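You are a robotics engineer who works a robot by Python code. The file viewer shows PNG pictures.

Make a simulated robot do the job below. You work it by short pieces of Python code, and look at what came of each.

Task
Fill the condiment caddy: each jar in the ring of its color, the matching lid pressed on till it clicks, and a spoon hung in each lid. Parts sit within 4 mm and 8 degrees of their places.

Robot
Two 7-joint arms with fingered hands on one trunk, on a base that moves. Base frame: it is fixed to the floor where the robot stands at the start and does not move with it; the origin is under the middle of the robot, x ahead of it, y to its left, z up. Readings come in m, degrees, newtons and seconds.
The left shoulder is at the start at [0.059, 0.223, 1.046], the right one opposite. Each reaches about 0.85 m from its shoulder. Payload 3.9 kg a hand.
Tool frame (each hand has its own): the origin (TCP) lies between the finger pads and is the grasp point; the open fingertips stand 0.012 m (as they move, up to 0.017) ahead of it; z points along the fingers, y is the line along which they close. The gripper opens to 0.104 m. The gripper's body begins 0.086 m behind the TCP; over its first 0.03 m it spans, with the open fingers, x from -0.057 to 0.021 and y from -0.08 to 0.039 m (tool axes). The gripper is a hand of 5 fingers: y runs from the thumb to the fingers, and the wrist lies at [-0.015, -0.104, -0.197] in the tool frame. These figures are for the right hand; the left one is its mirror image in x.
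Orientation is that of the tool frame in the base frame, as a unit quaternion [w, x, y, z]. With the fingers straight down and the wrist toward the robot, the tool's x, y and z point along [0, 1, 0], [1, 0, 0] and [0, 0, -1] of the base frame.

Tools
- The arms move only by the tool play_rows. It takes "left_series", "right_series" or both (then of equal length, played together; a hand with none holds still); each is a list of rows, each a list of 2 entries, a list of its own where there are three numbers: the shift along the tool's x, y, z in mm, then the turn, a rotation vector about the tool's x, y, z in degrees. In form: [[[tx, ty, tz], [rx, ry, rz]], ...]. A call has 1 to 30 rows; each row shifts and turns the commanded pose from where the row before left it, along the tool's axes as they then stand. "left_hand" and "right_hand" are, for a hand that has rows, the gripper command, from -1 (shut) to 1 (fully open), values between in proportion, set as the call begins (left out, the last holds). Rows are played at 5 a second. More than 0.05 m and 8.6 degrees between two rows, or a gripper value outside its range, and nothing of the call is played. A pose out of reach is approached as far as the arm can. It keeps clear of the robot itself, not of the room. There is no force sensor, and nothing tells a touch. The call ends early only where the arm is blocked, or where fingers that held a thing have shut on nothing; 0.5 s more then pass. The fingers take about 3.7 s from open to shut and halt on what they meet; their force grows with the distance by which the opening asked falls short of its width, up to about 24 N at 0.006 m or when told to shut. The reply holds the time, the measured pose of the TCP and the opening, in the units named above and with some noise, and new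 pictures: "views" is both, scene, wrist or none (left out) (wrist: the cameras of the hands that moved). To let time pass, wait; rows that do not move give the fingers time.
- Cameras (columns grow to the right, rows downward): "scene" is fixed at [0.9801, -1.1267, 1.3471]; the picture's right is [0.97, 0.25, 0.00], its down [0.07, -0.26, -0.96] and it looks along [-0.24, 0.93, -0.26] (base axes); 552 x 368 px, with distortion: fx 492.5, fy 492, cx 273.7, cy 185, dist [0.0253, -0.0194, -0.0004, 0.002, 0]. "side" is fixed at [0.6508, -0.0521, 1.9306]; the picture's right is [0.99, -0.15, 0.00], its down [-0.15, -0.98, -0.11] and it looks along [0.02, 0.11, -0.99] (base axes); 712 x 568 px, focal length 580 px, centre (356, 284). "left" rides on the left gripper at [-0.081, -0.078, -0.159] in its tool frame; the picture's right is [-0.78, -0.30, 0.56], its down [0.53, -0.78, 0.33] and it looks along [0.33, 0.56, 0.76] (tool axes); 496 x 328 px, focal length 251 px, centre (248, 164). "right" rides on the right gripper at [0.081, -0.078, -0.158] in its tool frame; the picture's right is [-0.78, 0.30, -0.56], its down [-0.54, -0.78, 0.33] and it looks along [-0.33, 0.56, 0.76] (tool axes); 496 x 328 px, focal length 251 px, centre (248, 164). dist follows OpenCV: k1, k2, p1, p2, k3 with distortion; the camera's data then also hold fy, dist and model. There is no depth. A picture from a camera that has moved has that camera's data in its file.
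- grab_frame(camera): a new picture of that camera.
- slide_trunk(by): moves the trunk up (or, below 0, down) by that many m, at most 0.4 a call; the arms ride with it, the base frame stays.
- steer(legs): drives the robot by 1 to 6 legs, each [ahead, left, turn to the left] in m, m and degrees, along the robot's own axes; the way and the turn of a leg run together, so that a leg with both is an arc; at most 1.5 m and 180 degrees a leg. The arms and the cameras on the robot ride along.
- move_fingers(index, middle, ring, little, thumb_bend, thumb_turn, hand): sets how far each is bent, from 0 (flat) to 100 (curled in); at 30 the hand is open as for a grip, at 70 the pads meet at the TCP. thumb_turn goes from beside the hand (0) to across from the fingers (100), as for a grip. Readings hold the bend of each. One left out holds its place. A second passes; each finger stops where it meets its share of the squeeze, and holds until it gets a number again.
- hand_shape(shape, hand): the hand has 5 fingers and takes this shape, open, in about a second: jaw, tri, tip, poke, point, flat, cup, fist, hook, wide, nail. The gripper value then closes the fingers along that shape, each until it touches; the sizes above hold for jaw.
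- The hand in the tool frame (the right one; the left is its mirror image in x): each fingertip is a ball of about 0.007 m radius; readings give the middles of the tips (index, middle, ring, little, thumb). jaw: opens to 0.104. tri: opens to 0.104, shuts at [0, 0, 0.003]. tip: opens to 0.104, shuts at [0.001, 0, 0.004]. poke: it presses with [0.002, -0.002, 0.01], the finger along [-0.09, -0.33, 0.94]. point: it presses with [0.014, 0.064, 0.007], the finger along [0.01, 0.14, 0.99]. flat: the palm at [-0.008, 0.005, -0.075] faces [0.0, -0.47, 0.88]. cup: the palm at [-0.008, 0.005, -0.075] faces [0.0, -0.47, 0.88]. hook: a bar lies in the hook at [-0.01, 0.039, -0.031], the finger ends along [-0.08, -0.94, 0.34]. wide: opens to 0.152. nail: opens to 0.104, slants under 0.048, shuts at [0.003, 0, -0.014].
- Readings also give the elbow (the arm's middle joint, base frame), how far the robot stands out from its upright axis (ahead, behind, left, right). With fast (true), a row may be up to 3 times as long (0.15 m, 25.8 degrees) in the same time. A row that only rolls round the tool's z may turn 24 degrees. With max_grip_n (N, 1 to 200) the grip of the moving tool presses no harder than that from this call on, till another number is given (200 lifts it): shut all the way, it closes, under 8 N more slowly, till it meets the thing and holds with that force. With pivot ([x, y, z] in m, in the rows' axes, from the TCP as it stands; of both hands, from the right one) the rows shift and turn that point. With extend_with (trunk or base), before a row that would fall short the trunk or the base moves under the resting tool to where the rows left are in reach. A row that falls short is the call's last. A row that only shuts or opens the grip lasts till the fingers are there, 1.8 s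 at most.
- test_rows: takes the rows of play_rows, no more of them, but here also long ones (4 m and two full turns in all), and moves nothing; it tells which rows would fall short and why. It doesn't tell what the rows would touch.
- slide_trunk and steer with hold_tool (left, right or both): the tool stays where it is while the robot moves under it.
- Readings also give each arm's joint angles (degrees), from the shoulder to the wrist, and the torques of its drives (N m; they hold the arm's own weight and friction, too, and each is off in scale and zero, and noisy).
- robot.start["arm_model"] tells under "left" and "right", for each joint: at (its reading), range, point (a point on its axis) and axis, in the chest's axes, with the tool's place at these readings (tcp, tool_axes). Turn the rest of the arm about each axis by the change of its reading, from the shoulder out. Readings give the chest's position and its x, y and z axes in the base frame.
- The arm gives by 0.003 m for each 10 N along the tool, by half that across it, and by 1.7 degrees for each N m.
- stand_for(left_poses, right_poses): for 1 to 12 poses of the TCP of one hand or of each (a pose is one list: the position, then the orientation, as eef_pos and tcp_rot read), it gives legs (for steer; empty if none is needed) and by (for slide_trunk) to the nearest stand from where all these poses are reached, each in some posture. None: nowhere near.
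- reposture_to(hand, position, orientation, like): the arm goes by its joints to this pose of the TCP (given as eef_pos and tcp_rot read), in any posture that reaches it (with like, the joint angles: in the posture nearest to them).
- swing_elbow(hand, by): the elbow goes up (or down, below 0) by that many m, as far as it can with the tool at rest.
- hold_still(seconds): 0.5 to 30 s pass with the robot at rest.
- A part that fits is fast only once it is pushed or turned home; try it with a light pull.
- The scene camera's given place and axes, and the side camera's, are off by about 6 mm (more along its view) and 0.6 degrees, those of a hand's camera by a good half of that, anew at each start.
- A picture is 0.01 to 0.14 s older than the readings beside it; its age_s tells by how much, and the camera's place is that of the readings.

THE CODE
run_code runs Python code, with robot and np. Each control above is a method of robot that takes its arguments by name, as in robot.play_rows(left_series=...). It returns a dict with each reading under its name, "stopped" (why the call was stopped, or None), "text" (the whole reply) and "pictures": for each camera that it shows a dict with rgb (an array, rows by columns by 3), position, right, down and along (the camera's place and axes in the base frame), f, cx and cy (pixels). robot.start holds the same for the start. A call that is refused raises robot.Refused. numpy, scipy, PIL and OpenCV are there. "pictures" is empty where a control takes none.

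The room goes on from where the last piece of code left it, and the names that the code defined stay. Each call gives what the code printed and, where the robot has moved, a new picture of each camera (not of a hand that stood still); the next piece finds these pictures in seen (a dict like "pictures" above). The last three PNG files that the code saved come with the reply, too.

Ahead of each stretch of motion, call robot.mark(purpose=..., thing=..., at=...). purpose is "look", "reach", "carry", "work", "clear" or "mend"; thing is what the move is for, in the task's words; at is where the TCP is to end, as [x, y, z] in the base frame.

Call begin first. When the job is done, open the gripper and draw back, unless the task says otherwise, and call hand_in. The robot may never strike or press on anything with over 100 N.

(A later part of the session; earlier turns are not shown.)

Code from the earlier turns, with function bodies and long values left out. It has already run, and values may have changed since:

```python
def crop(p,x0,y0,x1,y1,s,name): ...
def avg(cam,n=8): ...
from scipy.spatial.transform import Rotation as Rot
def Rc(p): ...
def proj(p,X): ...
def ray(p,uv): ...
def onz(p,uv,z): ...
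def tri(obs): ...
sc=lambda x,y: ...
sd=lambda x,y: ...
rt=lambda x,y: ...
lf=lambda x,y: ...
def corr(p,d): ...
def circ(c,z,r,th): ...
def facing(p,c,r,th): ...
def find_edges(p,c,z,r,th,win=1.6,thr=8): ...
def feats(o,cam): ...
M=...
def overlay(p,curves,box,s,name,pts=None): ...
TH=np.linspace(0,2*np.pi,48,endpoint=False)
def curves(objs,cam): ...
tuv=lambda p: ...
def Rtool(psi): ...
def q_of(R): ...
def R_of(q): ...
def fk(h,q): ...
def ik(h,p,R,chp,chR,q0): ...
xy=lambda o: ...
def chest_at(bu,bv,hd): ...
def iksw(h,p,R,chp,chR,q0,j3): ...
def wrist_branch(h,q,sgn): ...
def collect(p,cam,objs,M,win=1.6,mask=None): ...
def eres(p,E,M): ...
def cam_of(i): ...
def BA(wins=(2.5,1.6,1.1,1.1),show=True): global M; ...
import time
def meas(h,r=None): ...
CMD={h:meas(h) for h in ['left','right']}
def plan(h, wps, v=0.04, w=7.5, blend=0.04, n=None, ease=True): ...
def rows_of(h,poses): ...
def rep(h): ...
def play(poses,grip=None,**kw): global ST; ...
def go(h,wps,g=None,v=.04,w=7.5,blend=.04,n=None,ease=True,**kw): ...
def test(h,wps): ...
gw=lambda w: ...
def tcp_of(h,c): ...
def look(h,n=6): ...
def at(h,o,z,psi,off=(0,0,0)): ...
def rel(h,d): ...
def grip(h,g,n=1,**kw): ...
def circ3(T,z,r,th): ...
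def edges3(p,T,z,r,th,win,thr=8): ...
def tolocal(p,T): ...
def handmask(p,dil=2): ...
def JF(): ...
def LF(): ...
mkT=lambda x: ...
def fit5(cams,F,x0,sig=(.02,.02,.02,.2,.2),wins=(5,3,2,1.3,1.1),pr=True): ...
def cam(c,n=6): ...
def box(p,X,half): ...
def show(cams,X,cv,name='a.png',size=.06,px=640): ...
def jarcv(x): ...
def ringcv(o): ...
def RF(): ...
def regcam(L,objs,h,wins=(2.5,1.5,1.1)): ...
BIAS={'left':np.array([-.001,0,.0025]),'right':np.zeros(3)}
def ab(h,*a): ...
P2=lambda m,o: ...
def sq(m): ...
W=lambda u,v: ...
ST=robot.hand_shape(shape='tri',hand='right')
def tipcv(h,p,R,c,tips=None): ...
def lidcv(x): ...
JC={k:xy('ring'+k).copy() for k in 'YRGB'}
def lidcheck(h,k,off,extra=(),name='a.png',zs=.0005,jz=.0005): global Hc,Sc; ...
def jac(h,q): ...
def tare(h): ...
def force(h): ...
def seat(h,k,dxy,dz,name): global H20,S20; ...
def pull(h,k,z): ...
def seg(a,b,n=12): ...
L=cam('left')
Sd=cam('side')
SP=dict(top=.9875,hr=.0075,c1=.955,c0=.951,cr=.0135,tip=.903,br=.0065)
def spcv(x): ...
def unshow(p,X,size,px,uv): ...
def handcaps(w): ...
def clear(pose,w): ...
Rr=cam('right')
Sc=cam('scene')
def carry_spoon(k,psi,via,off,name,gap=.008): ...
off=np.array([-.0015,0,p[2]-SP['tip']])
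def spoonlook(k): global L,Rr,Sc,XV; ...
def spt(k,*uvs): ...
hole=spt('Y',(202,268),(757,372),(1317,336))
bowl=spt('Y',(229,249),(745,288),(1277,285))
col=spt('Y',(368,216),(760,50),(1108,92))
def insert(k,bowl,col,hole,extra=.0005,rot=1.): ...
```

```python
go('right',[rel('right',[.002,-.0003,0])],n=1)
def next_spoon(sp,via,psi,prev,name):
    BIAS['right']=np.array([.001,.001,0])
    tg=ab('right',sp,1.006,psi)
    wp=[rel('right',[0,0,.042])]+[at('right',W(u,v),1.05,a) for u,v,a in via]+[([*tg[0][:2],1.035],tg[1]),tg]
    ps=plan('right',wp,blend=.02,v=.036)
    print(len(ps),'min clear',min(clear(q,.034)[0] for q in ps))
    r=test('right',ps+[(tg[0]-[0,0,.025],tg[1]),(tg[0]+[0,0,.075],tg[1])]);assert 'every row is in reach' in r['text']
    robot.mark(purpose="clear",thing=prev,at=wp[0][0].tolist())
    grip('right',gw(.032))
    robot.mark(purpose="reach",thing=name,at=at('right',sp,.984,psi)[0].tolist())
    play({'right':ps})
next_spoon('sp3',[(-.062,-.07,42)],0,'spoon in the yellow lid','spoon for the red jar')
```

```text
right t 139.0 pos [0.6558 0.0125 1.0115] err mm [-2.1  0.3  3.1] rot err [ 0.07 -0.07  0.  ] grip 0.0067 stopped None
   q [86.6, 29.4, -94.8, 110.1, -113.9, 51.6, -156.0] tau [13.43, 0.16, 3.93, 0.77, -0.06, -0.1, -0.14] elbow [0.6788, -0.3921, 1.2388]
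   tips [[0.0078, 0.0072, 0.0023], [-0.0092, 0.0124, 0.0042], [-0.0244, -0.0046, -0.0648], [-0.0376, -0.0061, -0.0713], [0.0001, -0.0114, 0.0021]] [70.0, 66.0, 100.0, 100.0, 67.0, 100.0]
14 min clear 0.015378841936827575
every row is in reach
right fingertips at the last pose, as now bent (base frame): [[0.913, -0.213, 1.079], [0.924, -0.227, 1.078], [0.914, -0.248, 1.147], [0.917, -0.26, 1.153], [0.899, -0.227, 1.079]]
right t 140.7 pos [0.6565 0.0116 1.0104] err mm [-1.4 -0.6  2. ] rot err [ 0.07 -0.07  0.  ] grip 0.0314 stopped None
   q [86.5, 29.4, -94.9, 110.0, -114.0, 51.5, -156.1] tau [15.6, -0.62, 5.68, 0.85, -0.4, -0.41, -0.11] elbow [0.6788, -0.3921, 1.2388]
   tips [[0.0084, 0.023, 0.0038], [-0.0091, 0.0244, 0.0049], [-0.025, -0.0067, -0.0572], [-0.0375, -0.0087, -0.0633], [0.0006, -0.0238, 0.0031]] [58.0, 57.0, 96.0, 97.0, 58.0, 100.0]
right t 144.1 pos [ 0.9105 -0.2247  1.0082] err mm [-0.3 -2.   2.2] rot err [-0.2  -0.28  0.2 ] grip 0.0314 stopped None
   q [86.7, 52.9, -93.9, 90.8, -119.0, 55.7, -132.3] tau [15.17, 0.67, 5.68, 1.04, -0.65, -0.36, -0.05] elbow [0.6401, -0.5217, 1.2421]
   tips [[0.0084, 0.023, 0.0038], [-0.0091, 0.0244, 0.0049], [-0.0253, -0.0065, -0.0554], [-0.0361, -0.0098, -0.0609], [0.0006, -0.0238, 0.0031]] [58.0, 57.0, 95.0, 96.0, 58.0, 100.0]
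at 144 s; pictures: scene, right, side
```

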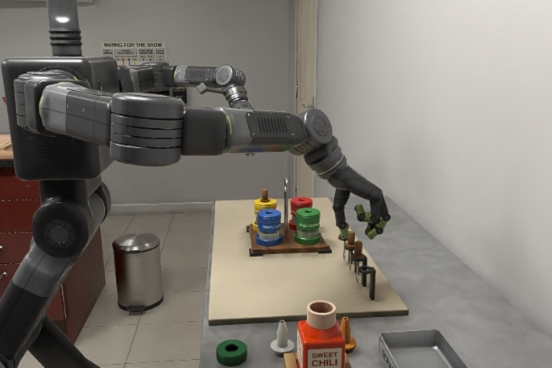

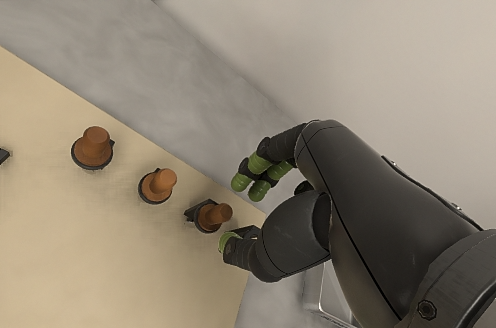

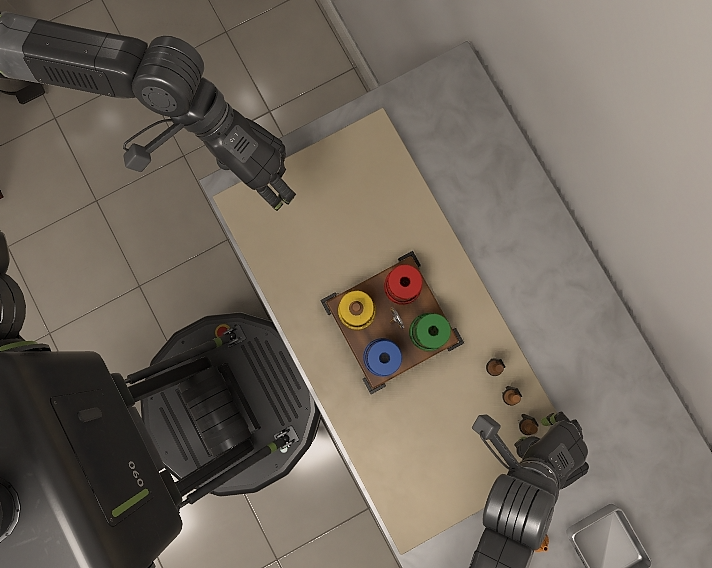

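```python
def precheck(sp,k):
    global Rr,Sc,L,Sd,ERR
    Rr=cam('right');Sc=cam('scene');L=cam('left');Sd=cam('side')
    p=(meas('right')[0]+2*tcp_of('right',Rr['raw'])[0])/3;ERR=p[:2]-xy(sp);print('hand-spoon',ERR*1000,p[2])
    show([Sd,Sc,L],np.r_[JC[k],.99],[],'a.png',size=.05,px=500)
    show([Rr,Sc],np.r_[xy(sp),.975],spcv(np.r_[xy(sp),SP['top'],0,0]),'b.png',size=.05,px=500)
precheck('sp3','Y')
```

```text
right now [ 0.9105 -0.2249  1.0081] err [-0.3 -2.2  2.1] [-0.19 -0.08  0.36]
left now [0.5391 0.2172 1.0715] err [-0.7  0.8  1.5] [-0.17  0.03 -0.12]
hand-spoon [-1.3011 -3.1275] 1.0081377426181537
at 144 s; pictures: a.png, b.png
```

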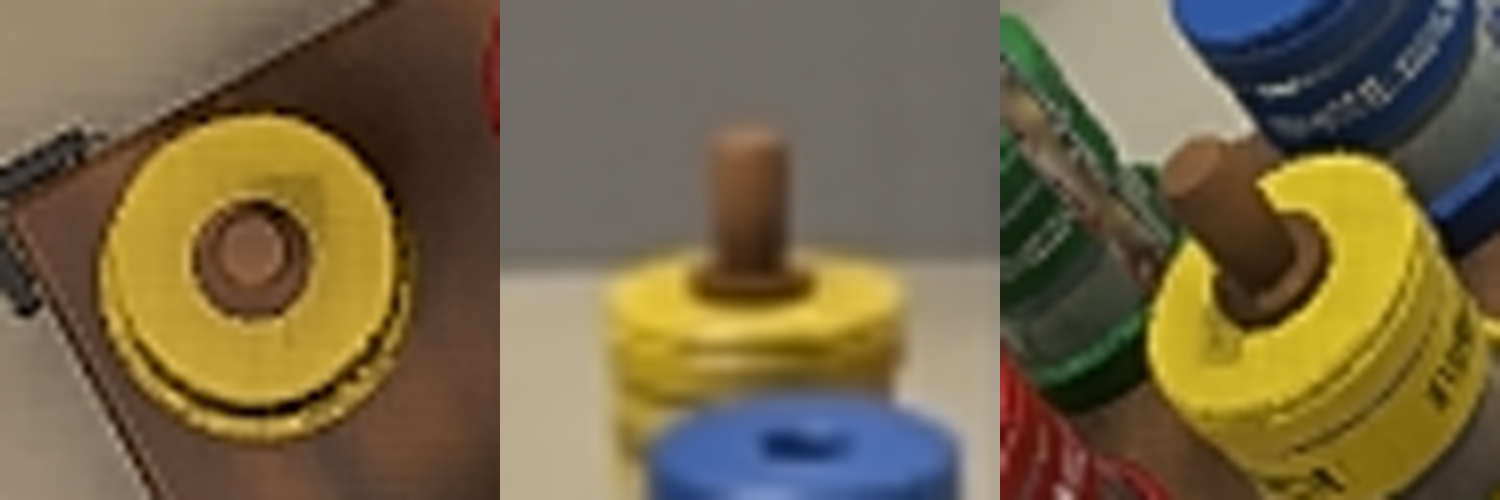

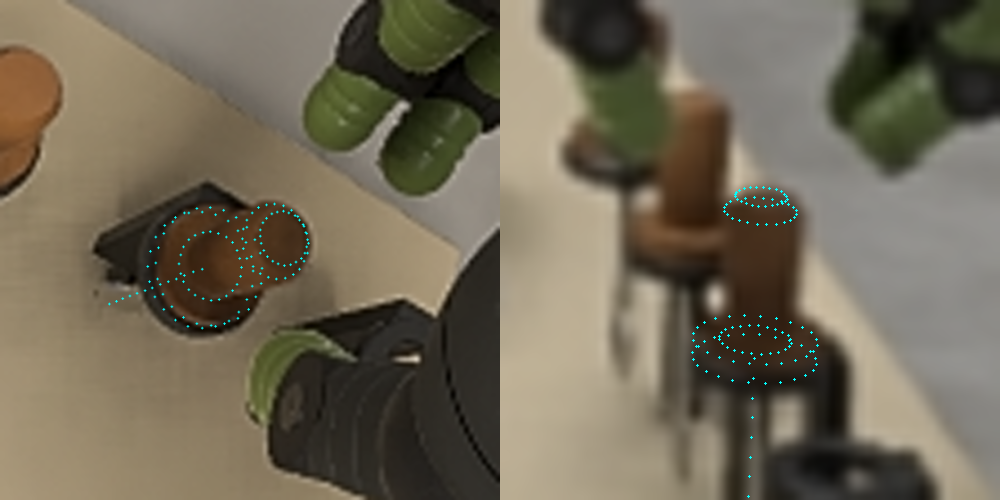

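```python
def take(sp,d):
    global Rr,Sc,off
    go('right',[rel('right',d)],v=.012)
    grip('right',-1,max_grip_n=8)
    time.sleep(.2);Rr=cam('right',3);Sc=cam('scene',4);X=np.r_[xy(sp),.955]
    show([Rr,Sc],X,spcv(np.r_[xy(sp),SP['top'],0,0]),'c.png',size=.06,px=500)
    p=(meas('right')[0]+tcp_of('right',Rr['raw'])[0])/2;R=CMD['right'][1]
    off=R.T@(np.r_[xy(sp),SP['tip']]-p);print('off',off)
take('sp3',[.0008,.0015,-.024])
```

```text
right t 145.8 pos [ 0.9106 -0.2215  0.9828] err mm [-1.  -0.3  0.8] rot err [-0.25  0.04  0.27] grip 0.0314 stopped None
   q [84.1, 51.9, -94.6, 89.6, -121.5, 53.4, -130.7] tau [15.98, 0.02, 5.83, 0.94, -0.55, -0.18, -0.08] elbow [0.6437, -0.5137, 1.2301]
   tips [[0.0084, 0.023, 0.0038], [-0.0091, 0.0244, 0.0049], [-0.0253, -0.0065, -0.0554], [-0.0361, -0.0098, -0.0609], [0.0006, -0.0238, 0.0031]] [58.0, 57.0, 95.0, 96.0, 58.0, 100.0]
right t 147.5 pos [ 0.9105 -0.2213  0.9827] err mm [-1.1 -0.1  0.7] rot err [-0.23 -0.12  0.36] grip 0.0071 stopped None
   q [84.1, 51.9, -94.6, 89.6, -121.5, 53.4, -130.7] tau [15.5, 0.73, 5.56, 0.65, -0.56, -0.22, -0.11] elbow [0.6437, -0.5137, 1.2301]
   tips [[0.0092, 0.007, 0.0043], [-0.0092, 0.0131, 0.0036], [-0.0254, -0.0078, -0.0593], [-0.0354, -0.0091, -0.0643], [-0.0007, -0.0125, 0.0028]] [69.0, 66.0, 98.0, 99.0, 67.0, 100.0]
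right now [ 0.91   -0.2206  0.9829] err [-1.7  0.6  0.9] [-0.18 -0.15  0.3 ]
off [-0.0013  0.0012  0.0793]
at 148 s; pictures: scene, right, side, c.png
```

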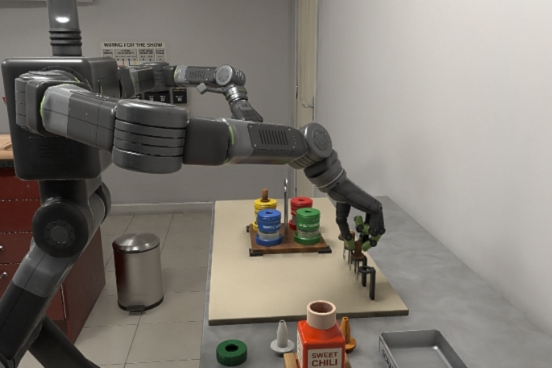

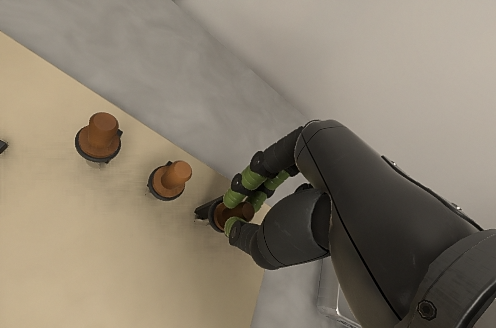

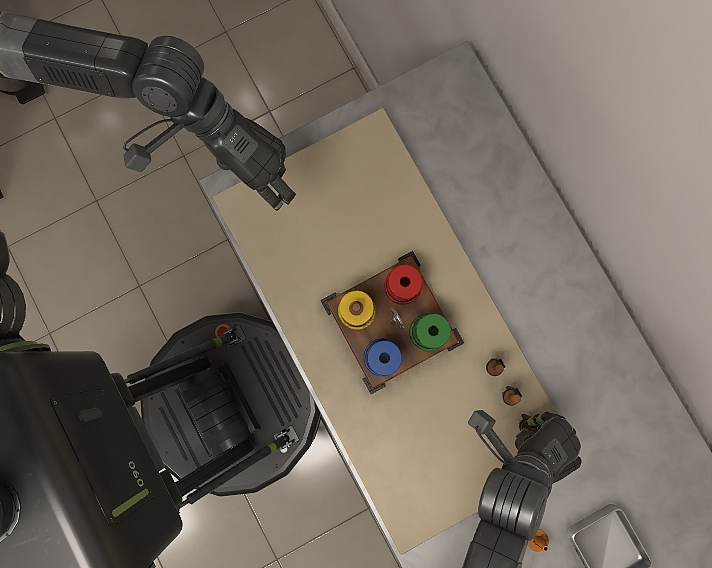

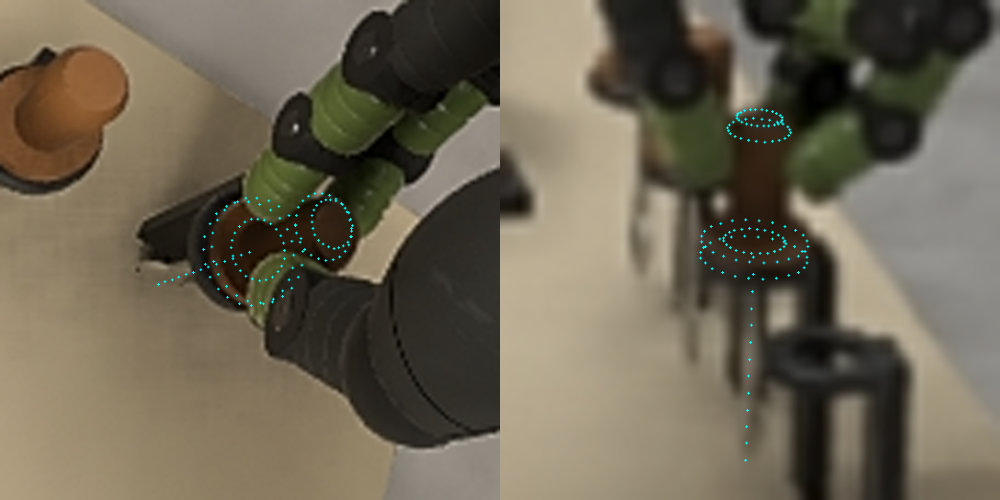

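```python
carry_spoon('R',0,[(.07,-.16,0),(.062,0,0)],np.array([-.001,.001,off[2]]),'spoon for the red jar')
```

```text
19 min clear 0.03692508369910965
every row is in reach
right fingertips at the last pose, as now bent (base frame): [[0.747, 0.054, 1.006], [0.759, 0.039, 1.006], [0.746, 0.018, 1.069], [0.748, 0.008, 1.076], [0.733, 0.039, 1.007]]
right t 152.4 pos [0.7442 0.0437 1.0675] err mm [-1.6 -0.1 -1.2] rot err [0.07 0.09 0.11] grip 0.0058 stopped None
   q [93.5, 15.1, -92.3, 94.0, -123.6, 81.8, -97.9] tau [16.72, 0.26, 5.26, 0.28, -0.86, 0.07, -0.06] elbow [0.6802, -0.312, 1.273]
   tips [[0.0092, 0.007, 0.0043], [-0.0094, 0.0117, 0.0029], [-0.0246, -0.0041, -0.0647], [-0.0374, -0.0052, -0.0697], [-0.0007, -0.0116, 0.0022]] [69.0, 66.0, 100.0, 100.0, 67.0, 100.0]
at 152 s; pictures: scene, right, side
```

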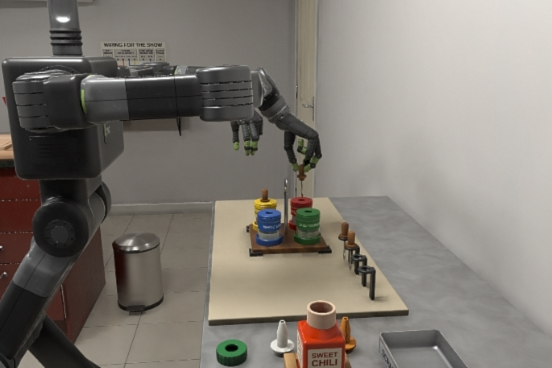

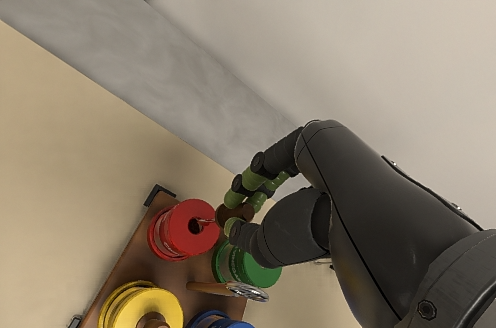

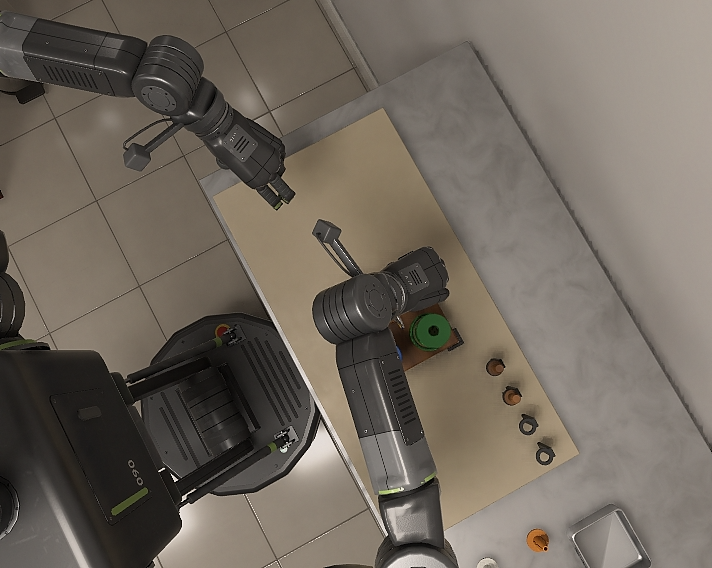

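```python
spoonlook('R')
```

```text
right now [0.7464 0.0428 1.0685] err [ 0.6 -1.  -0.2] [-0.03 -0.01  0.23]
left now [0.5372 0.2176 1.0718] err [-2.6  1.1  1.8] [-0.33  0.04 -0.14]
at 152 s; pictures: a.png, b.png
```

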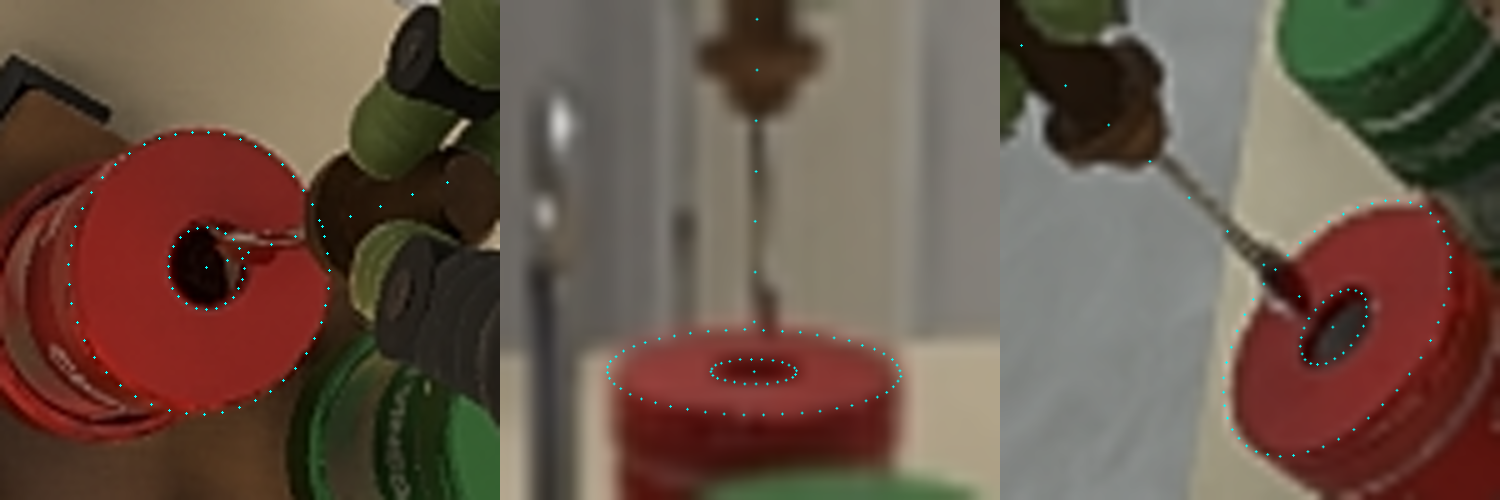

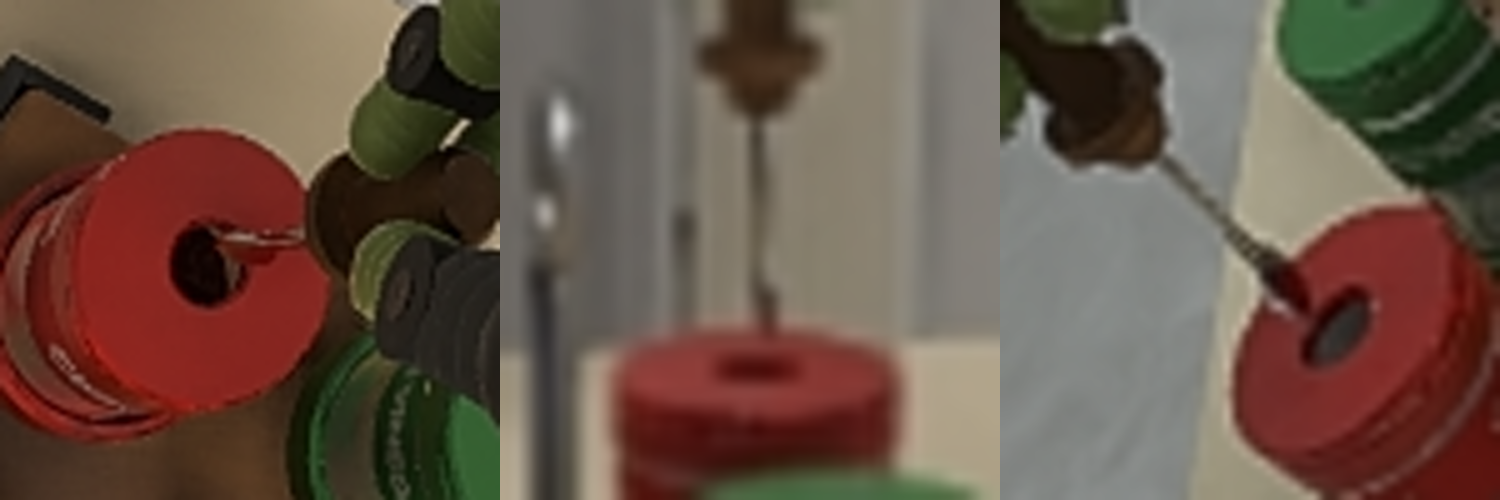

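```python
hole=spt('R',(207,264),(757,370),(1338,325));bowl=spt('R',(241,246),(766,305),(1284,284));col=spt('R',(376,213),(760,59),(1104,98))
assert np.linalg.norm((bowl-hole)[:2])<.005 and np.linalg.norm((col-hole)[:2])<.005
insert('R',bowl,col,hole,extra=0,rot=.7)
time.sleep(.3);spoonlook('R')
```

```text
[ 0.2 -0. ] 0.9821 [[0.1, 0.6], [-0.2, 0.2], [-0.6, 0.3]]
[2.2 0. ] 0.9955 [[0.1, 0.8], [-0.0, 0.1], [-0.5, 0.3]]
[ 1.5 -2.9] 1.045 [[-0.3, 1.5], [0.1, 0.0], [-0.7, 0.3]]
tilt [-3.35    0.8322  0.    ]
down [-0.001   0.0038 -0.061 ] clear [np.float64(0.0265), np.float64(0.0235)]
every row is in reach
right fingertips at the last pose, as now bent (base frame): [[0.746, 0.058, 1.004], [0.757, 0.042, 1.005], [0.749, 0.025, 1.075], [0.751, 0.013, 1.08], [0.732, 0.042, 1.006]]
right t 154.7 pos [0.7434 0.0467 1.0083] err mm [-1.4 -0.9  0.6] rot err [ 0.04 -0.08  0.21] grip 0.0058 stopped None
   q [88.8, 12.6, -96.6, 90.8, -127.4, 79.1, -96.6] tau [17.1, -0.23, 5.02, 0.74, -0.91, 0.07, -0.08] elbow [0.6783, -0.2967, 1.2462]
   tips [[0.0092, 0.007, 0.0043], [-0.0094, 0.0117, 0.0029], [-0.0246, -0.0041, -0.0647], [-0.0374, -0.0052, -0.0697], [-0.0007, -0.0116, 0.0022]] [69.0, 66.0, 100.0, 100.0, 67.0, 100.0]
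   force on hand [ 0.3  0.1 -0.4]
right now [0.7433 0.0472 1.0087] err [-1.5 -0.4  0.9] [0.01 0.04 0.33]
left now [0.5371 0.2176 1.0718] err [-2.7  1.1  1.8] [-0.32  0.04 -0.15]
at 155 s; pictures: scene, right, side, a.png, b.png
```

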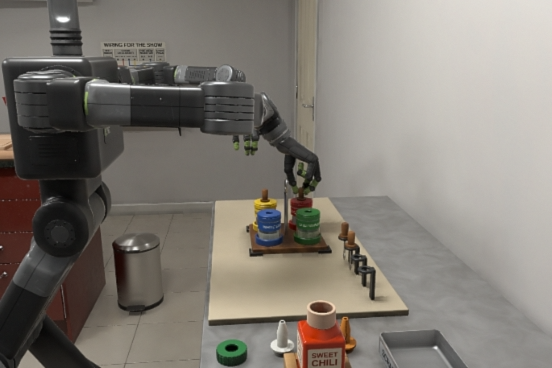

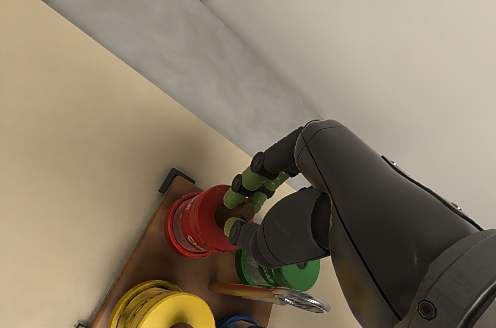

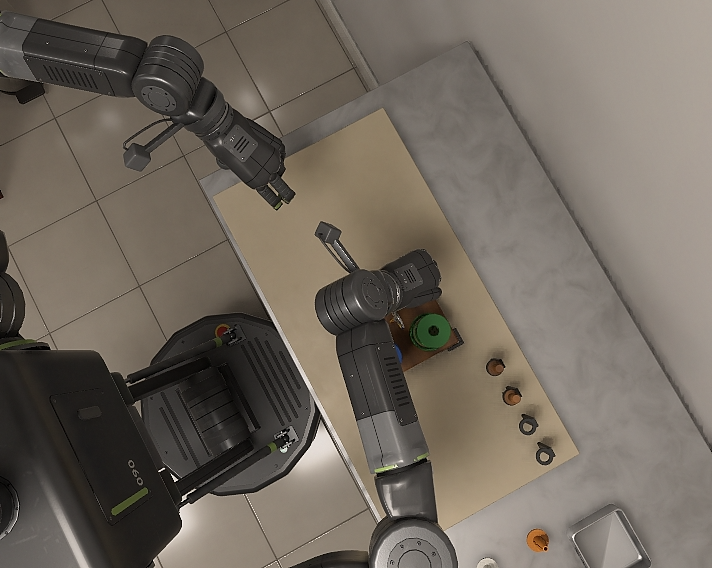

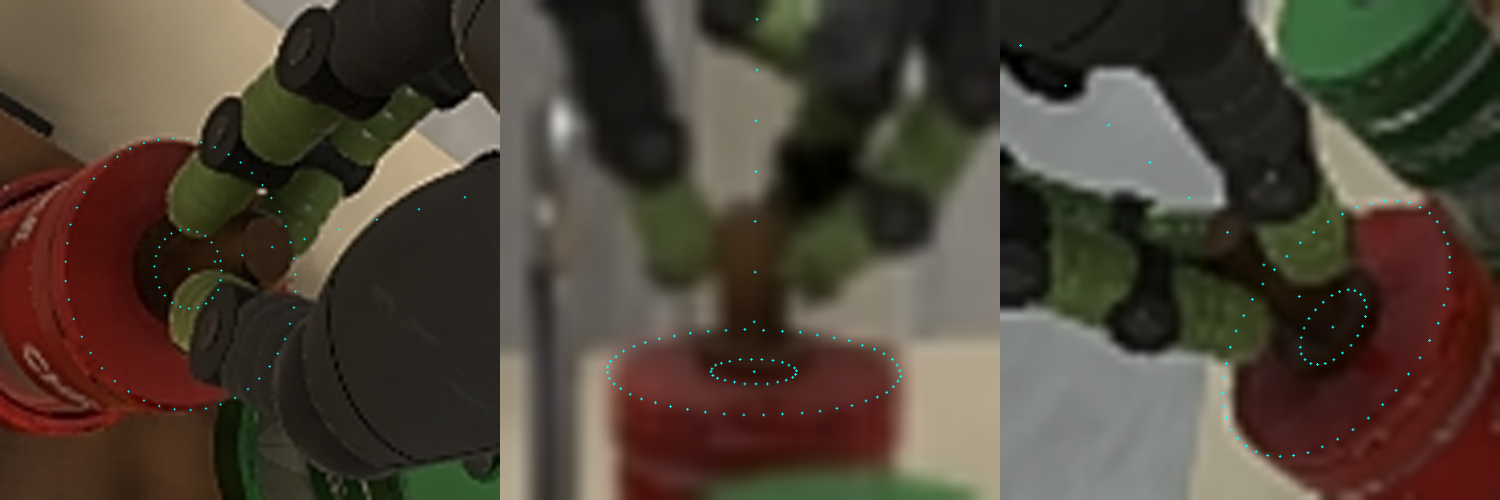

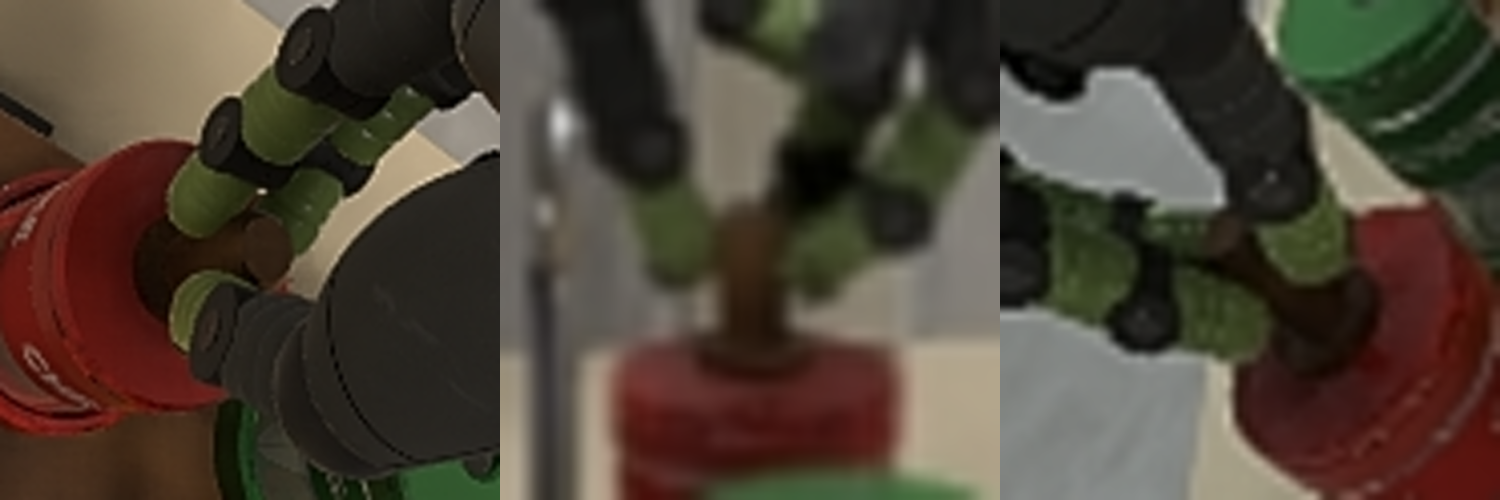

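```python
next_spoon('sp2',[(.098,.01,0)],-5,'spoon in the red lid','spoon for the blue jar')
```

```text
12 min clear 0.022353689077215234
every row is in reach
right fingertips at the last pose, as now bent (base frame): [[0.895, -0.161, 1.078], [0.905, -0.177, 1.078], [0.893, -0.197, 1.147], [0.895, -0.209, 1.152], [0.879, -0.176, 1.079]]
right t 156.6 pos [0.7434 0.0466 1.0083] err mm [-1.4 -1.   0.6] rot err [ 0.04 -0.08  0.21] grip 0.0289 stopped None
   q [88.8, 12.7, -96.6, 90.8, -127.4, 79.1, -96.6] tau [17.4, -0.46, 5.2, 0.44, -0.82, 0.18, -0.09] elbow [0.6737, -0.2991, 1.2488]
   tips [[0.0093, 0.0228, 0.0051], [-0.0095, 0.0228, 0.0043], [-0.0248, -0.0066, -0.0558], [-0.0372, -0.0077, -0.062], [0.0, -0.0236, 0.0033]] [57.0, 58.0, 96.0, 96.0, 59.0, 100.0]
right t 159.5 pos [ 0.8904 -0.1722  1.0082] err mm [-1.7 -0.9  2.2] rot err [ 0.   -0.    0.11] grip 0.0294 stopped None
   q [87.6, 45.9, -95.4, 92.8, -124.6, 62.2, -117.7] tau [16.9, 0.52, 5.43, 0.71, -0.81, -0.01, -0.06] elbow [0.6569, -0.479, 1.2451]
   tips [[0.0093, 0.0228, 0.0051], [-0.0095, 0.0228, 0.0043], [-0.0248, -0.0066, -0.0558], [-0.0361, -0.0085, -0.0615], [0.0, -0.0236, 0.0033]] [57.0, 58.0, 95.0, 96.0, 59.0, 100.0]
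at 159 s; pictures: scene, right, side
```

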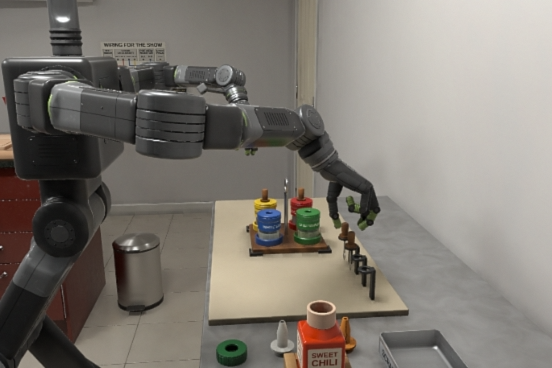

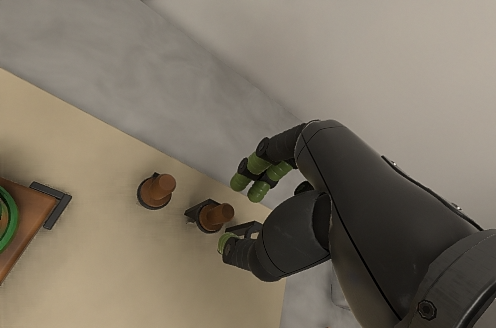

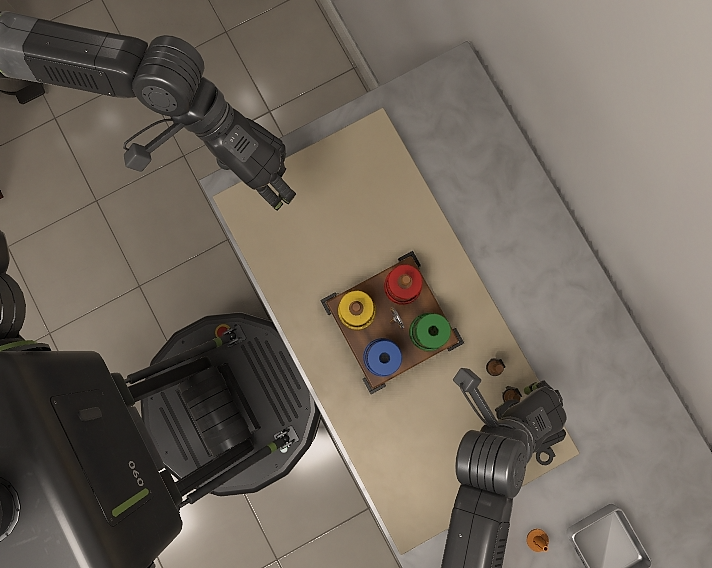

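```python
precheck('sp2','R')
```

```text
right now [ 0.8902 -0.1703  1.0066] err [-1.9  0.9  0.6] [-0.1   0.07  0.26]
left now [0.5374 0.2171 1.0718] err [-2.3  0.7  1.8] [-0.31  0.07 -0.17]
hand-spoon [-2.8114 -0.6927] 1.0071195859214446
at 159 s; pictures: a.png, b.png
```

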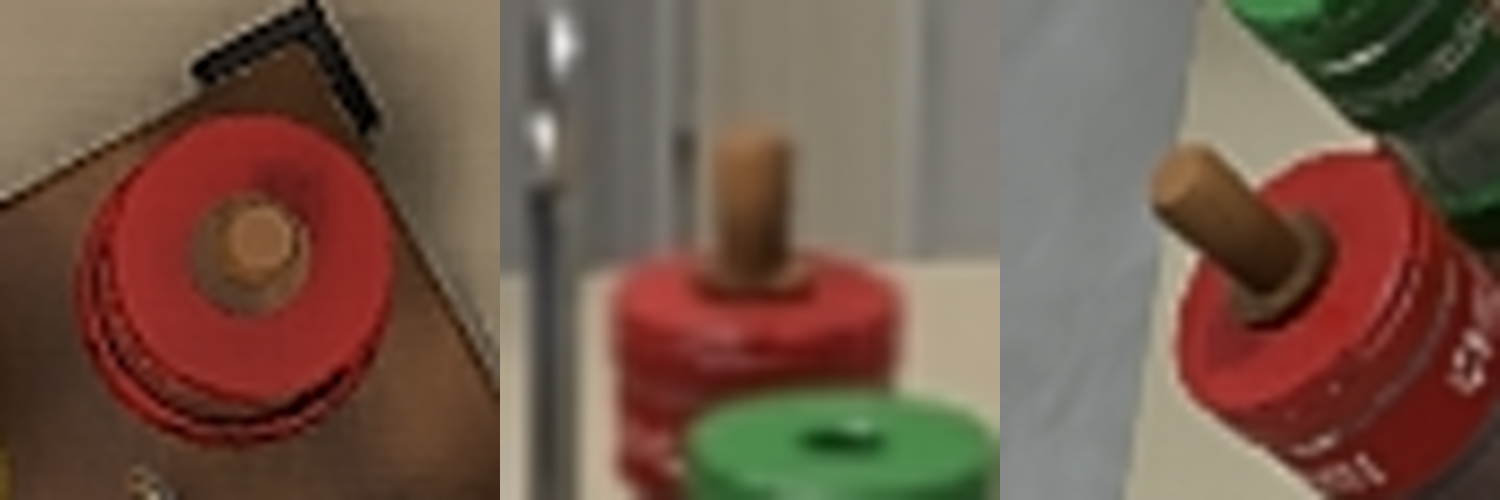

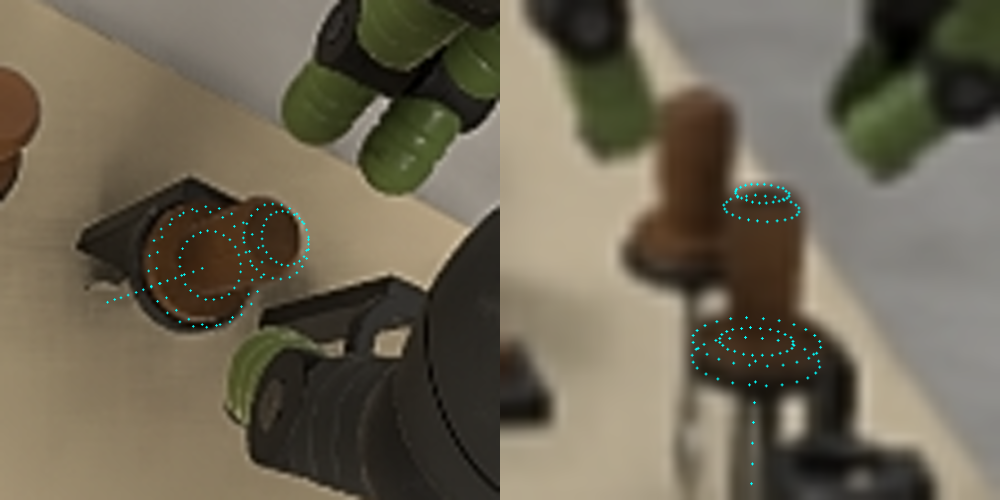

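```python
take('sp2',[.0017,.0014,-.0235])
t=np.array(ST['right_fingertips']);assert .004<ST['right_grip_width']<.014 and t[4,1]<-.0095
carry_spoon('B',-18,[(.02,-.125,-12)],np.array([-.001,.001,off[2]]),'spoon for the blue jar')
```

```text
right t 160.6 pos [ 0.8922 -0.1725  0.983 ] err mm [-1.6 -2.6  0.5] rot err [ 0.   -0.    0.11] grip 0.0294 stopped None
   q [85.2, 45.1, -96.2, 91.2, -126.8, 59.9, -116.7] tau [16.0, -0.18, 5.54, 0.5, -0.75, -0.18, -0.09] elbow [0.659, -0.4804, 1.2304]
   tips [[0.0093, 0.0228, 0.0051], [-0.0095, 0.0228, 0.0043], [-0.0248, -0.0066, -0.0558], [-0.0361, -0.0085, -0.0615], [0.0, -0.0236, 0.0033]] [57.0, 58.0, 95.0, 96.0, 59.0, 100.0]
right t 162.3 pos [ 0.8923 -0.1723  0.9841] err mm [-1.5 -2.4  1.6] rot err [ 0.   -0.    0.11] grip 0.0062 stopped None
   q [85.2, 45.2, -96.1, 91.5, -127.0, 60.0, -116.5] tau [16.44, 0.71, 5.36, 0.74, -0.62, -0.05, -0.12] elbow [0.6577, -0.4815, 1.2306]
   tips [[0.0099, 0.0089, 0.0039], [-0.009, 0.009, 0.0027], [-0.0242, -0.0067, -0.06], [-0.0357, -0.0066, -0.0654], [-0.0014, -0.0127, 0.0035]] [67.0, 69.0, 98.0, 99.0, 67.0, 100.0]
right now [ 0.8916 -0.1711  0.9844] err [-2.2 -1.2  1.9] [-0.05 -0.04  0.11]
off [0.0011 0.0015 0.0808]
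16 min clear 0.03401222252923144
every row is in reach
right fingertips at the last pose, as now bent (base frame): [[0.7, -0.064, 1.007], [0.701, -0.083, 1.008], [0.685, -0.099, 1.071], [0.686, -0.111, 1.077], [0.679, -0.076, 1.008]]
right t 166.0 pos [ 0.6917 -0.075   1.0725] err mm [-1.3 -1.1  2.3] rot err [-0.08  0.08  0.11] grip 0.0053 stopped None
   q [95.4, 27.7, -92.8, 119.5, -121.1, 99.5, -72.5] tau [14.21, -0.87, 4.66, -0.2, -0.74, 0.38, -0.14] elbow [0.6818, -0.3835, 1.2834]
   tips [[0.0099, 0.0089, 0.0039], [-0.0079, 0.01, 0.0039], [-0.025, -0.0039, -0.0654], [-0.0371, -0.005, -0.0706], [0.0008, -0.0135, 0.0029]] [67.0, 68.0, 100.0, 100.0, 67.0, 100.0]
at 166 s; pictures: scene, right, side, c.png
```

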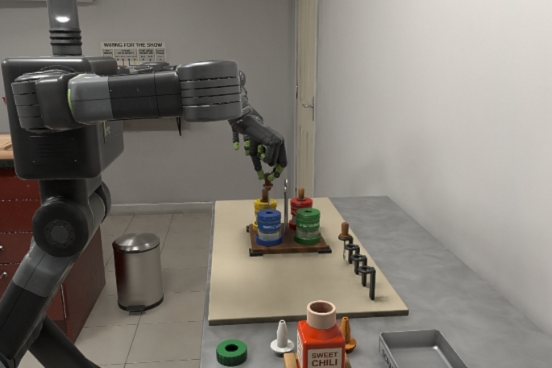

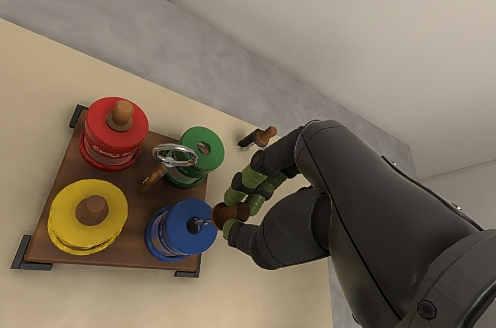

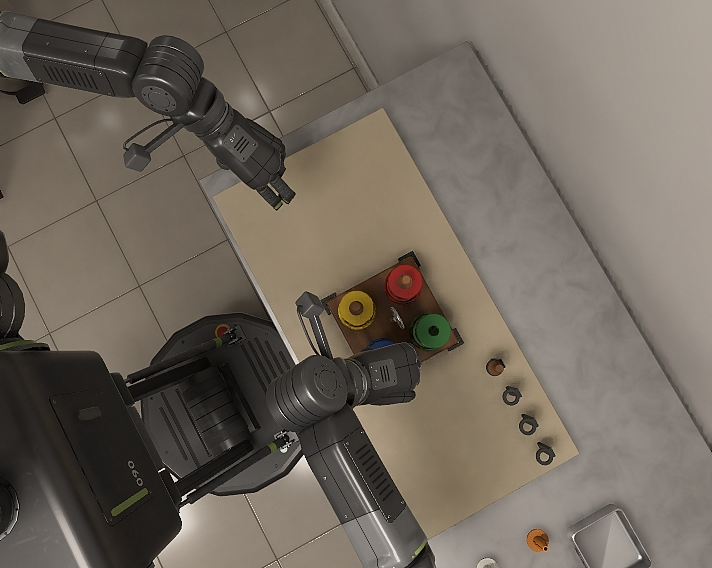

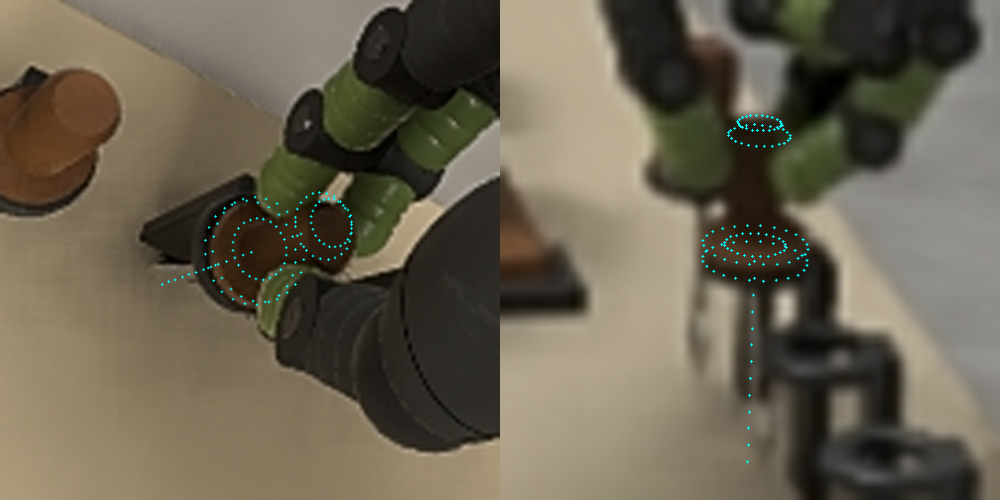

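```python
spoonlook('B')
```

```text
right now [ 0.6925 -0.0749  1.0729] err [-0.6 -1.   2.7] [-0.15  0.1   0.09]
left now [0.5374 0.2172 1.0719] err [-2.4  0.8  1.9] [-0.29  0.04 -0.17]
at 166 s; pictures: a.png, b.png
```

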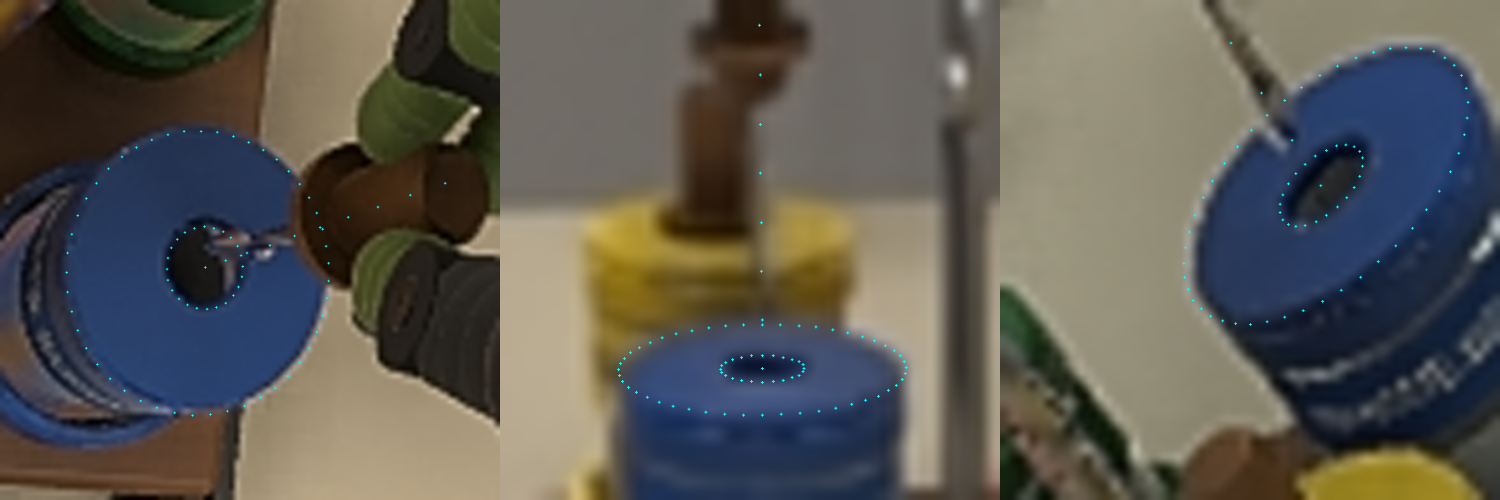

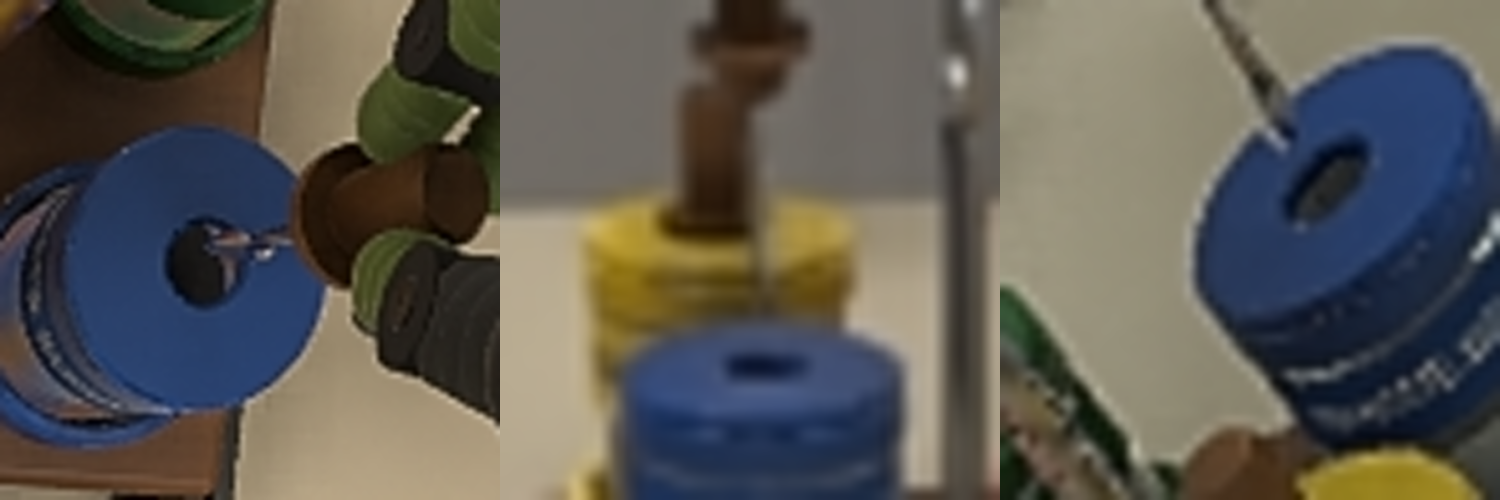

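```python
hole=spt('B',(204,262),(764,367),(1327,184));bowl=spt('B',(240,247),(765,290),(1272,110));col=spt('B',(358,212),(750,40),None)
assert np.linalg.norm((bowl-hole)[:2])<.005 and np.linalg.norm((col-hole)[:2])<.005
insert('B',bowl,col,hole,extra=-.0005,rot=.7)
time.sleep(.3);spoonlook('B')
```

```text
[0.  0.3] 0.9822 [[0.1, 1.0], [-0.1, 0.1], [-0.7, 0.3]]
[0.9 0.2] 0.9985 [[0.1, 0.9], [0.1, -0.0], [-0.3, 0.3]]
[-1.8  1.4] 1.0488 [[-0.2, 0.7], [0.2, -0.1]]
tilt [ 1.4005  2.9649 -0.    ]
down [ 0.0026 -0.0015 -0.0642] clear [np.float64(0.0192), np.float64(0.0196)]
every row is in reach
right fingertips at the last pose, as now bent (base frame): [[0.703, -0.065, 1.003], [0.704, -0.083, 1.002], [0.693, -0.102, 1.072], [0.693, -0.114, 1.077], [0.681, -0.076, 1.004]]
right t 168.1 pos [ 0.6937 -0.0763  1.0082] err mm [-1.9 -0.9  2.2] rot err [-0.04  0.05  0.11] grip 0.0053 stopped None
   q [88.8, 28.7, -97.6, 118.5, -128.5, 93.9, -70.6] tau [14.09, -0.58, 4.1, 1.06, -0.67, 0.46, -0.09] elbow [0.6818, -0.3881, 1.2479]
   tips [[0.0099, 0.0089, 0.0039], [-0.0079, 0.01, 0.0039], [-0.025, -0.0039, -0.0654], [-0.0371, -0.005, -0.0706], [0.0008, -0.0135, 0.0029]] [67.0, 68.0, 100.0, 100.0, 67.0, 100.0]
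   force on hand [ 1.   0.7 -0.5]
right now [ 0.6933 -0.077   1.0088] err [-2.4 -1.5  2.8] [-0.09  0.    0.13]
left now [0.5371 0.2177 1.0717] err [-2.7  1.3  1.7] [-0.33  0.02 -0.18]
at 168 s; pictures: scene, right, side, a.png, b.png
```

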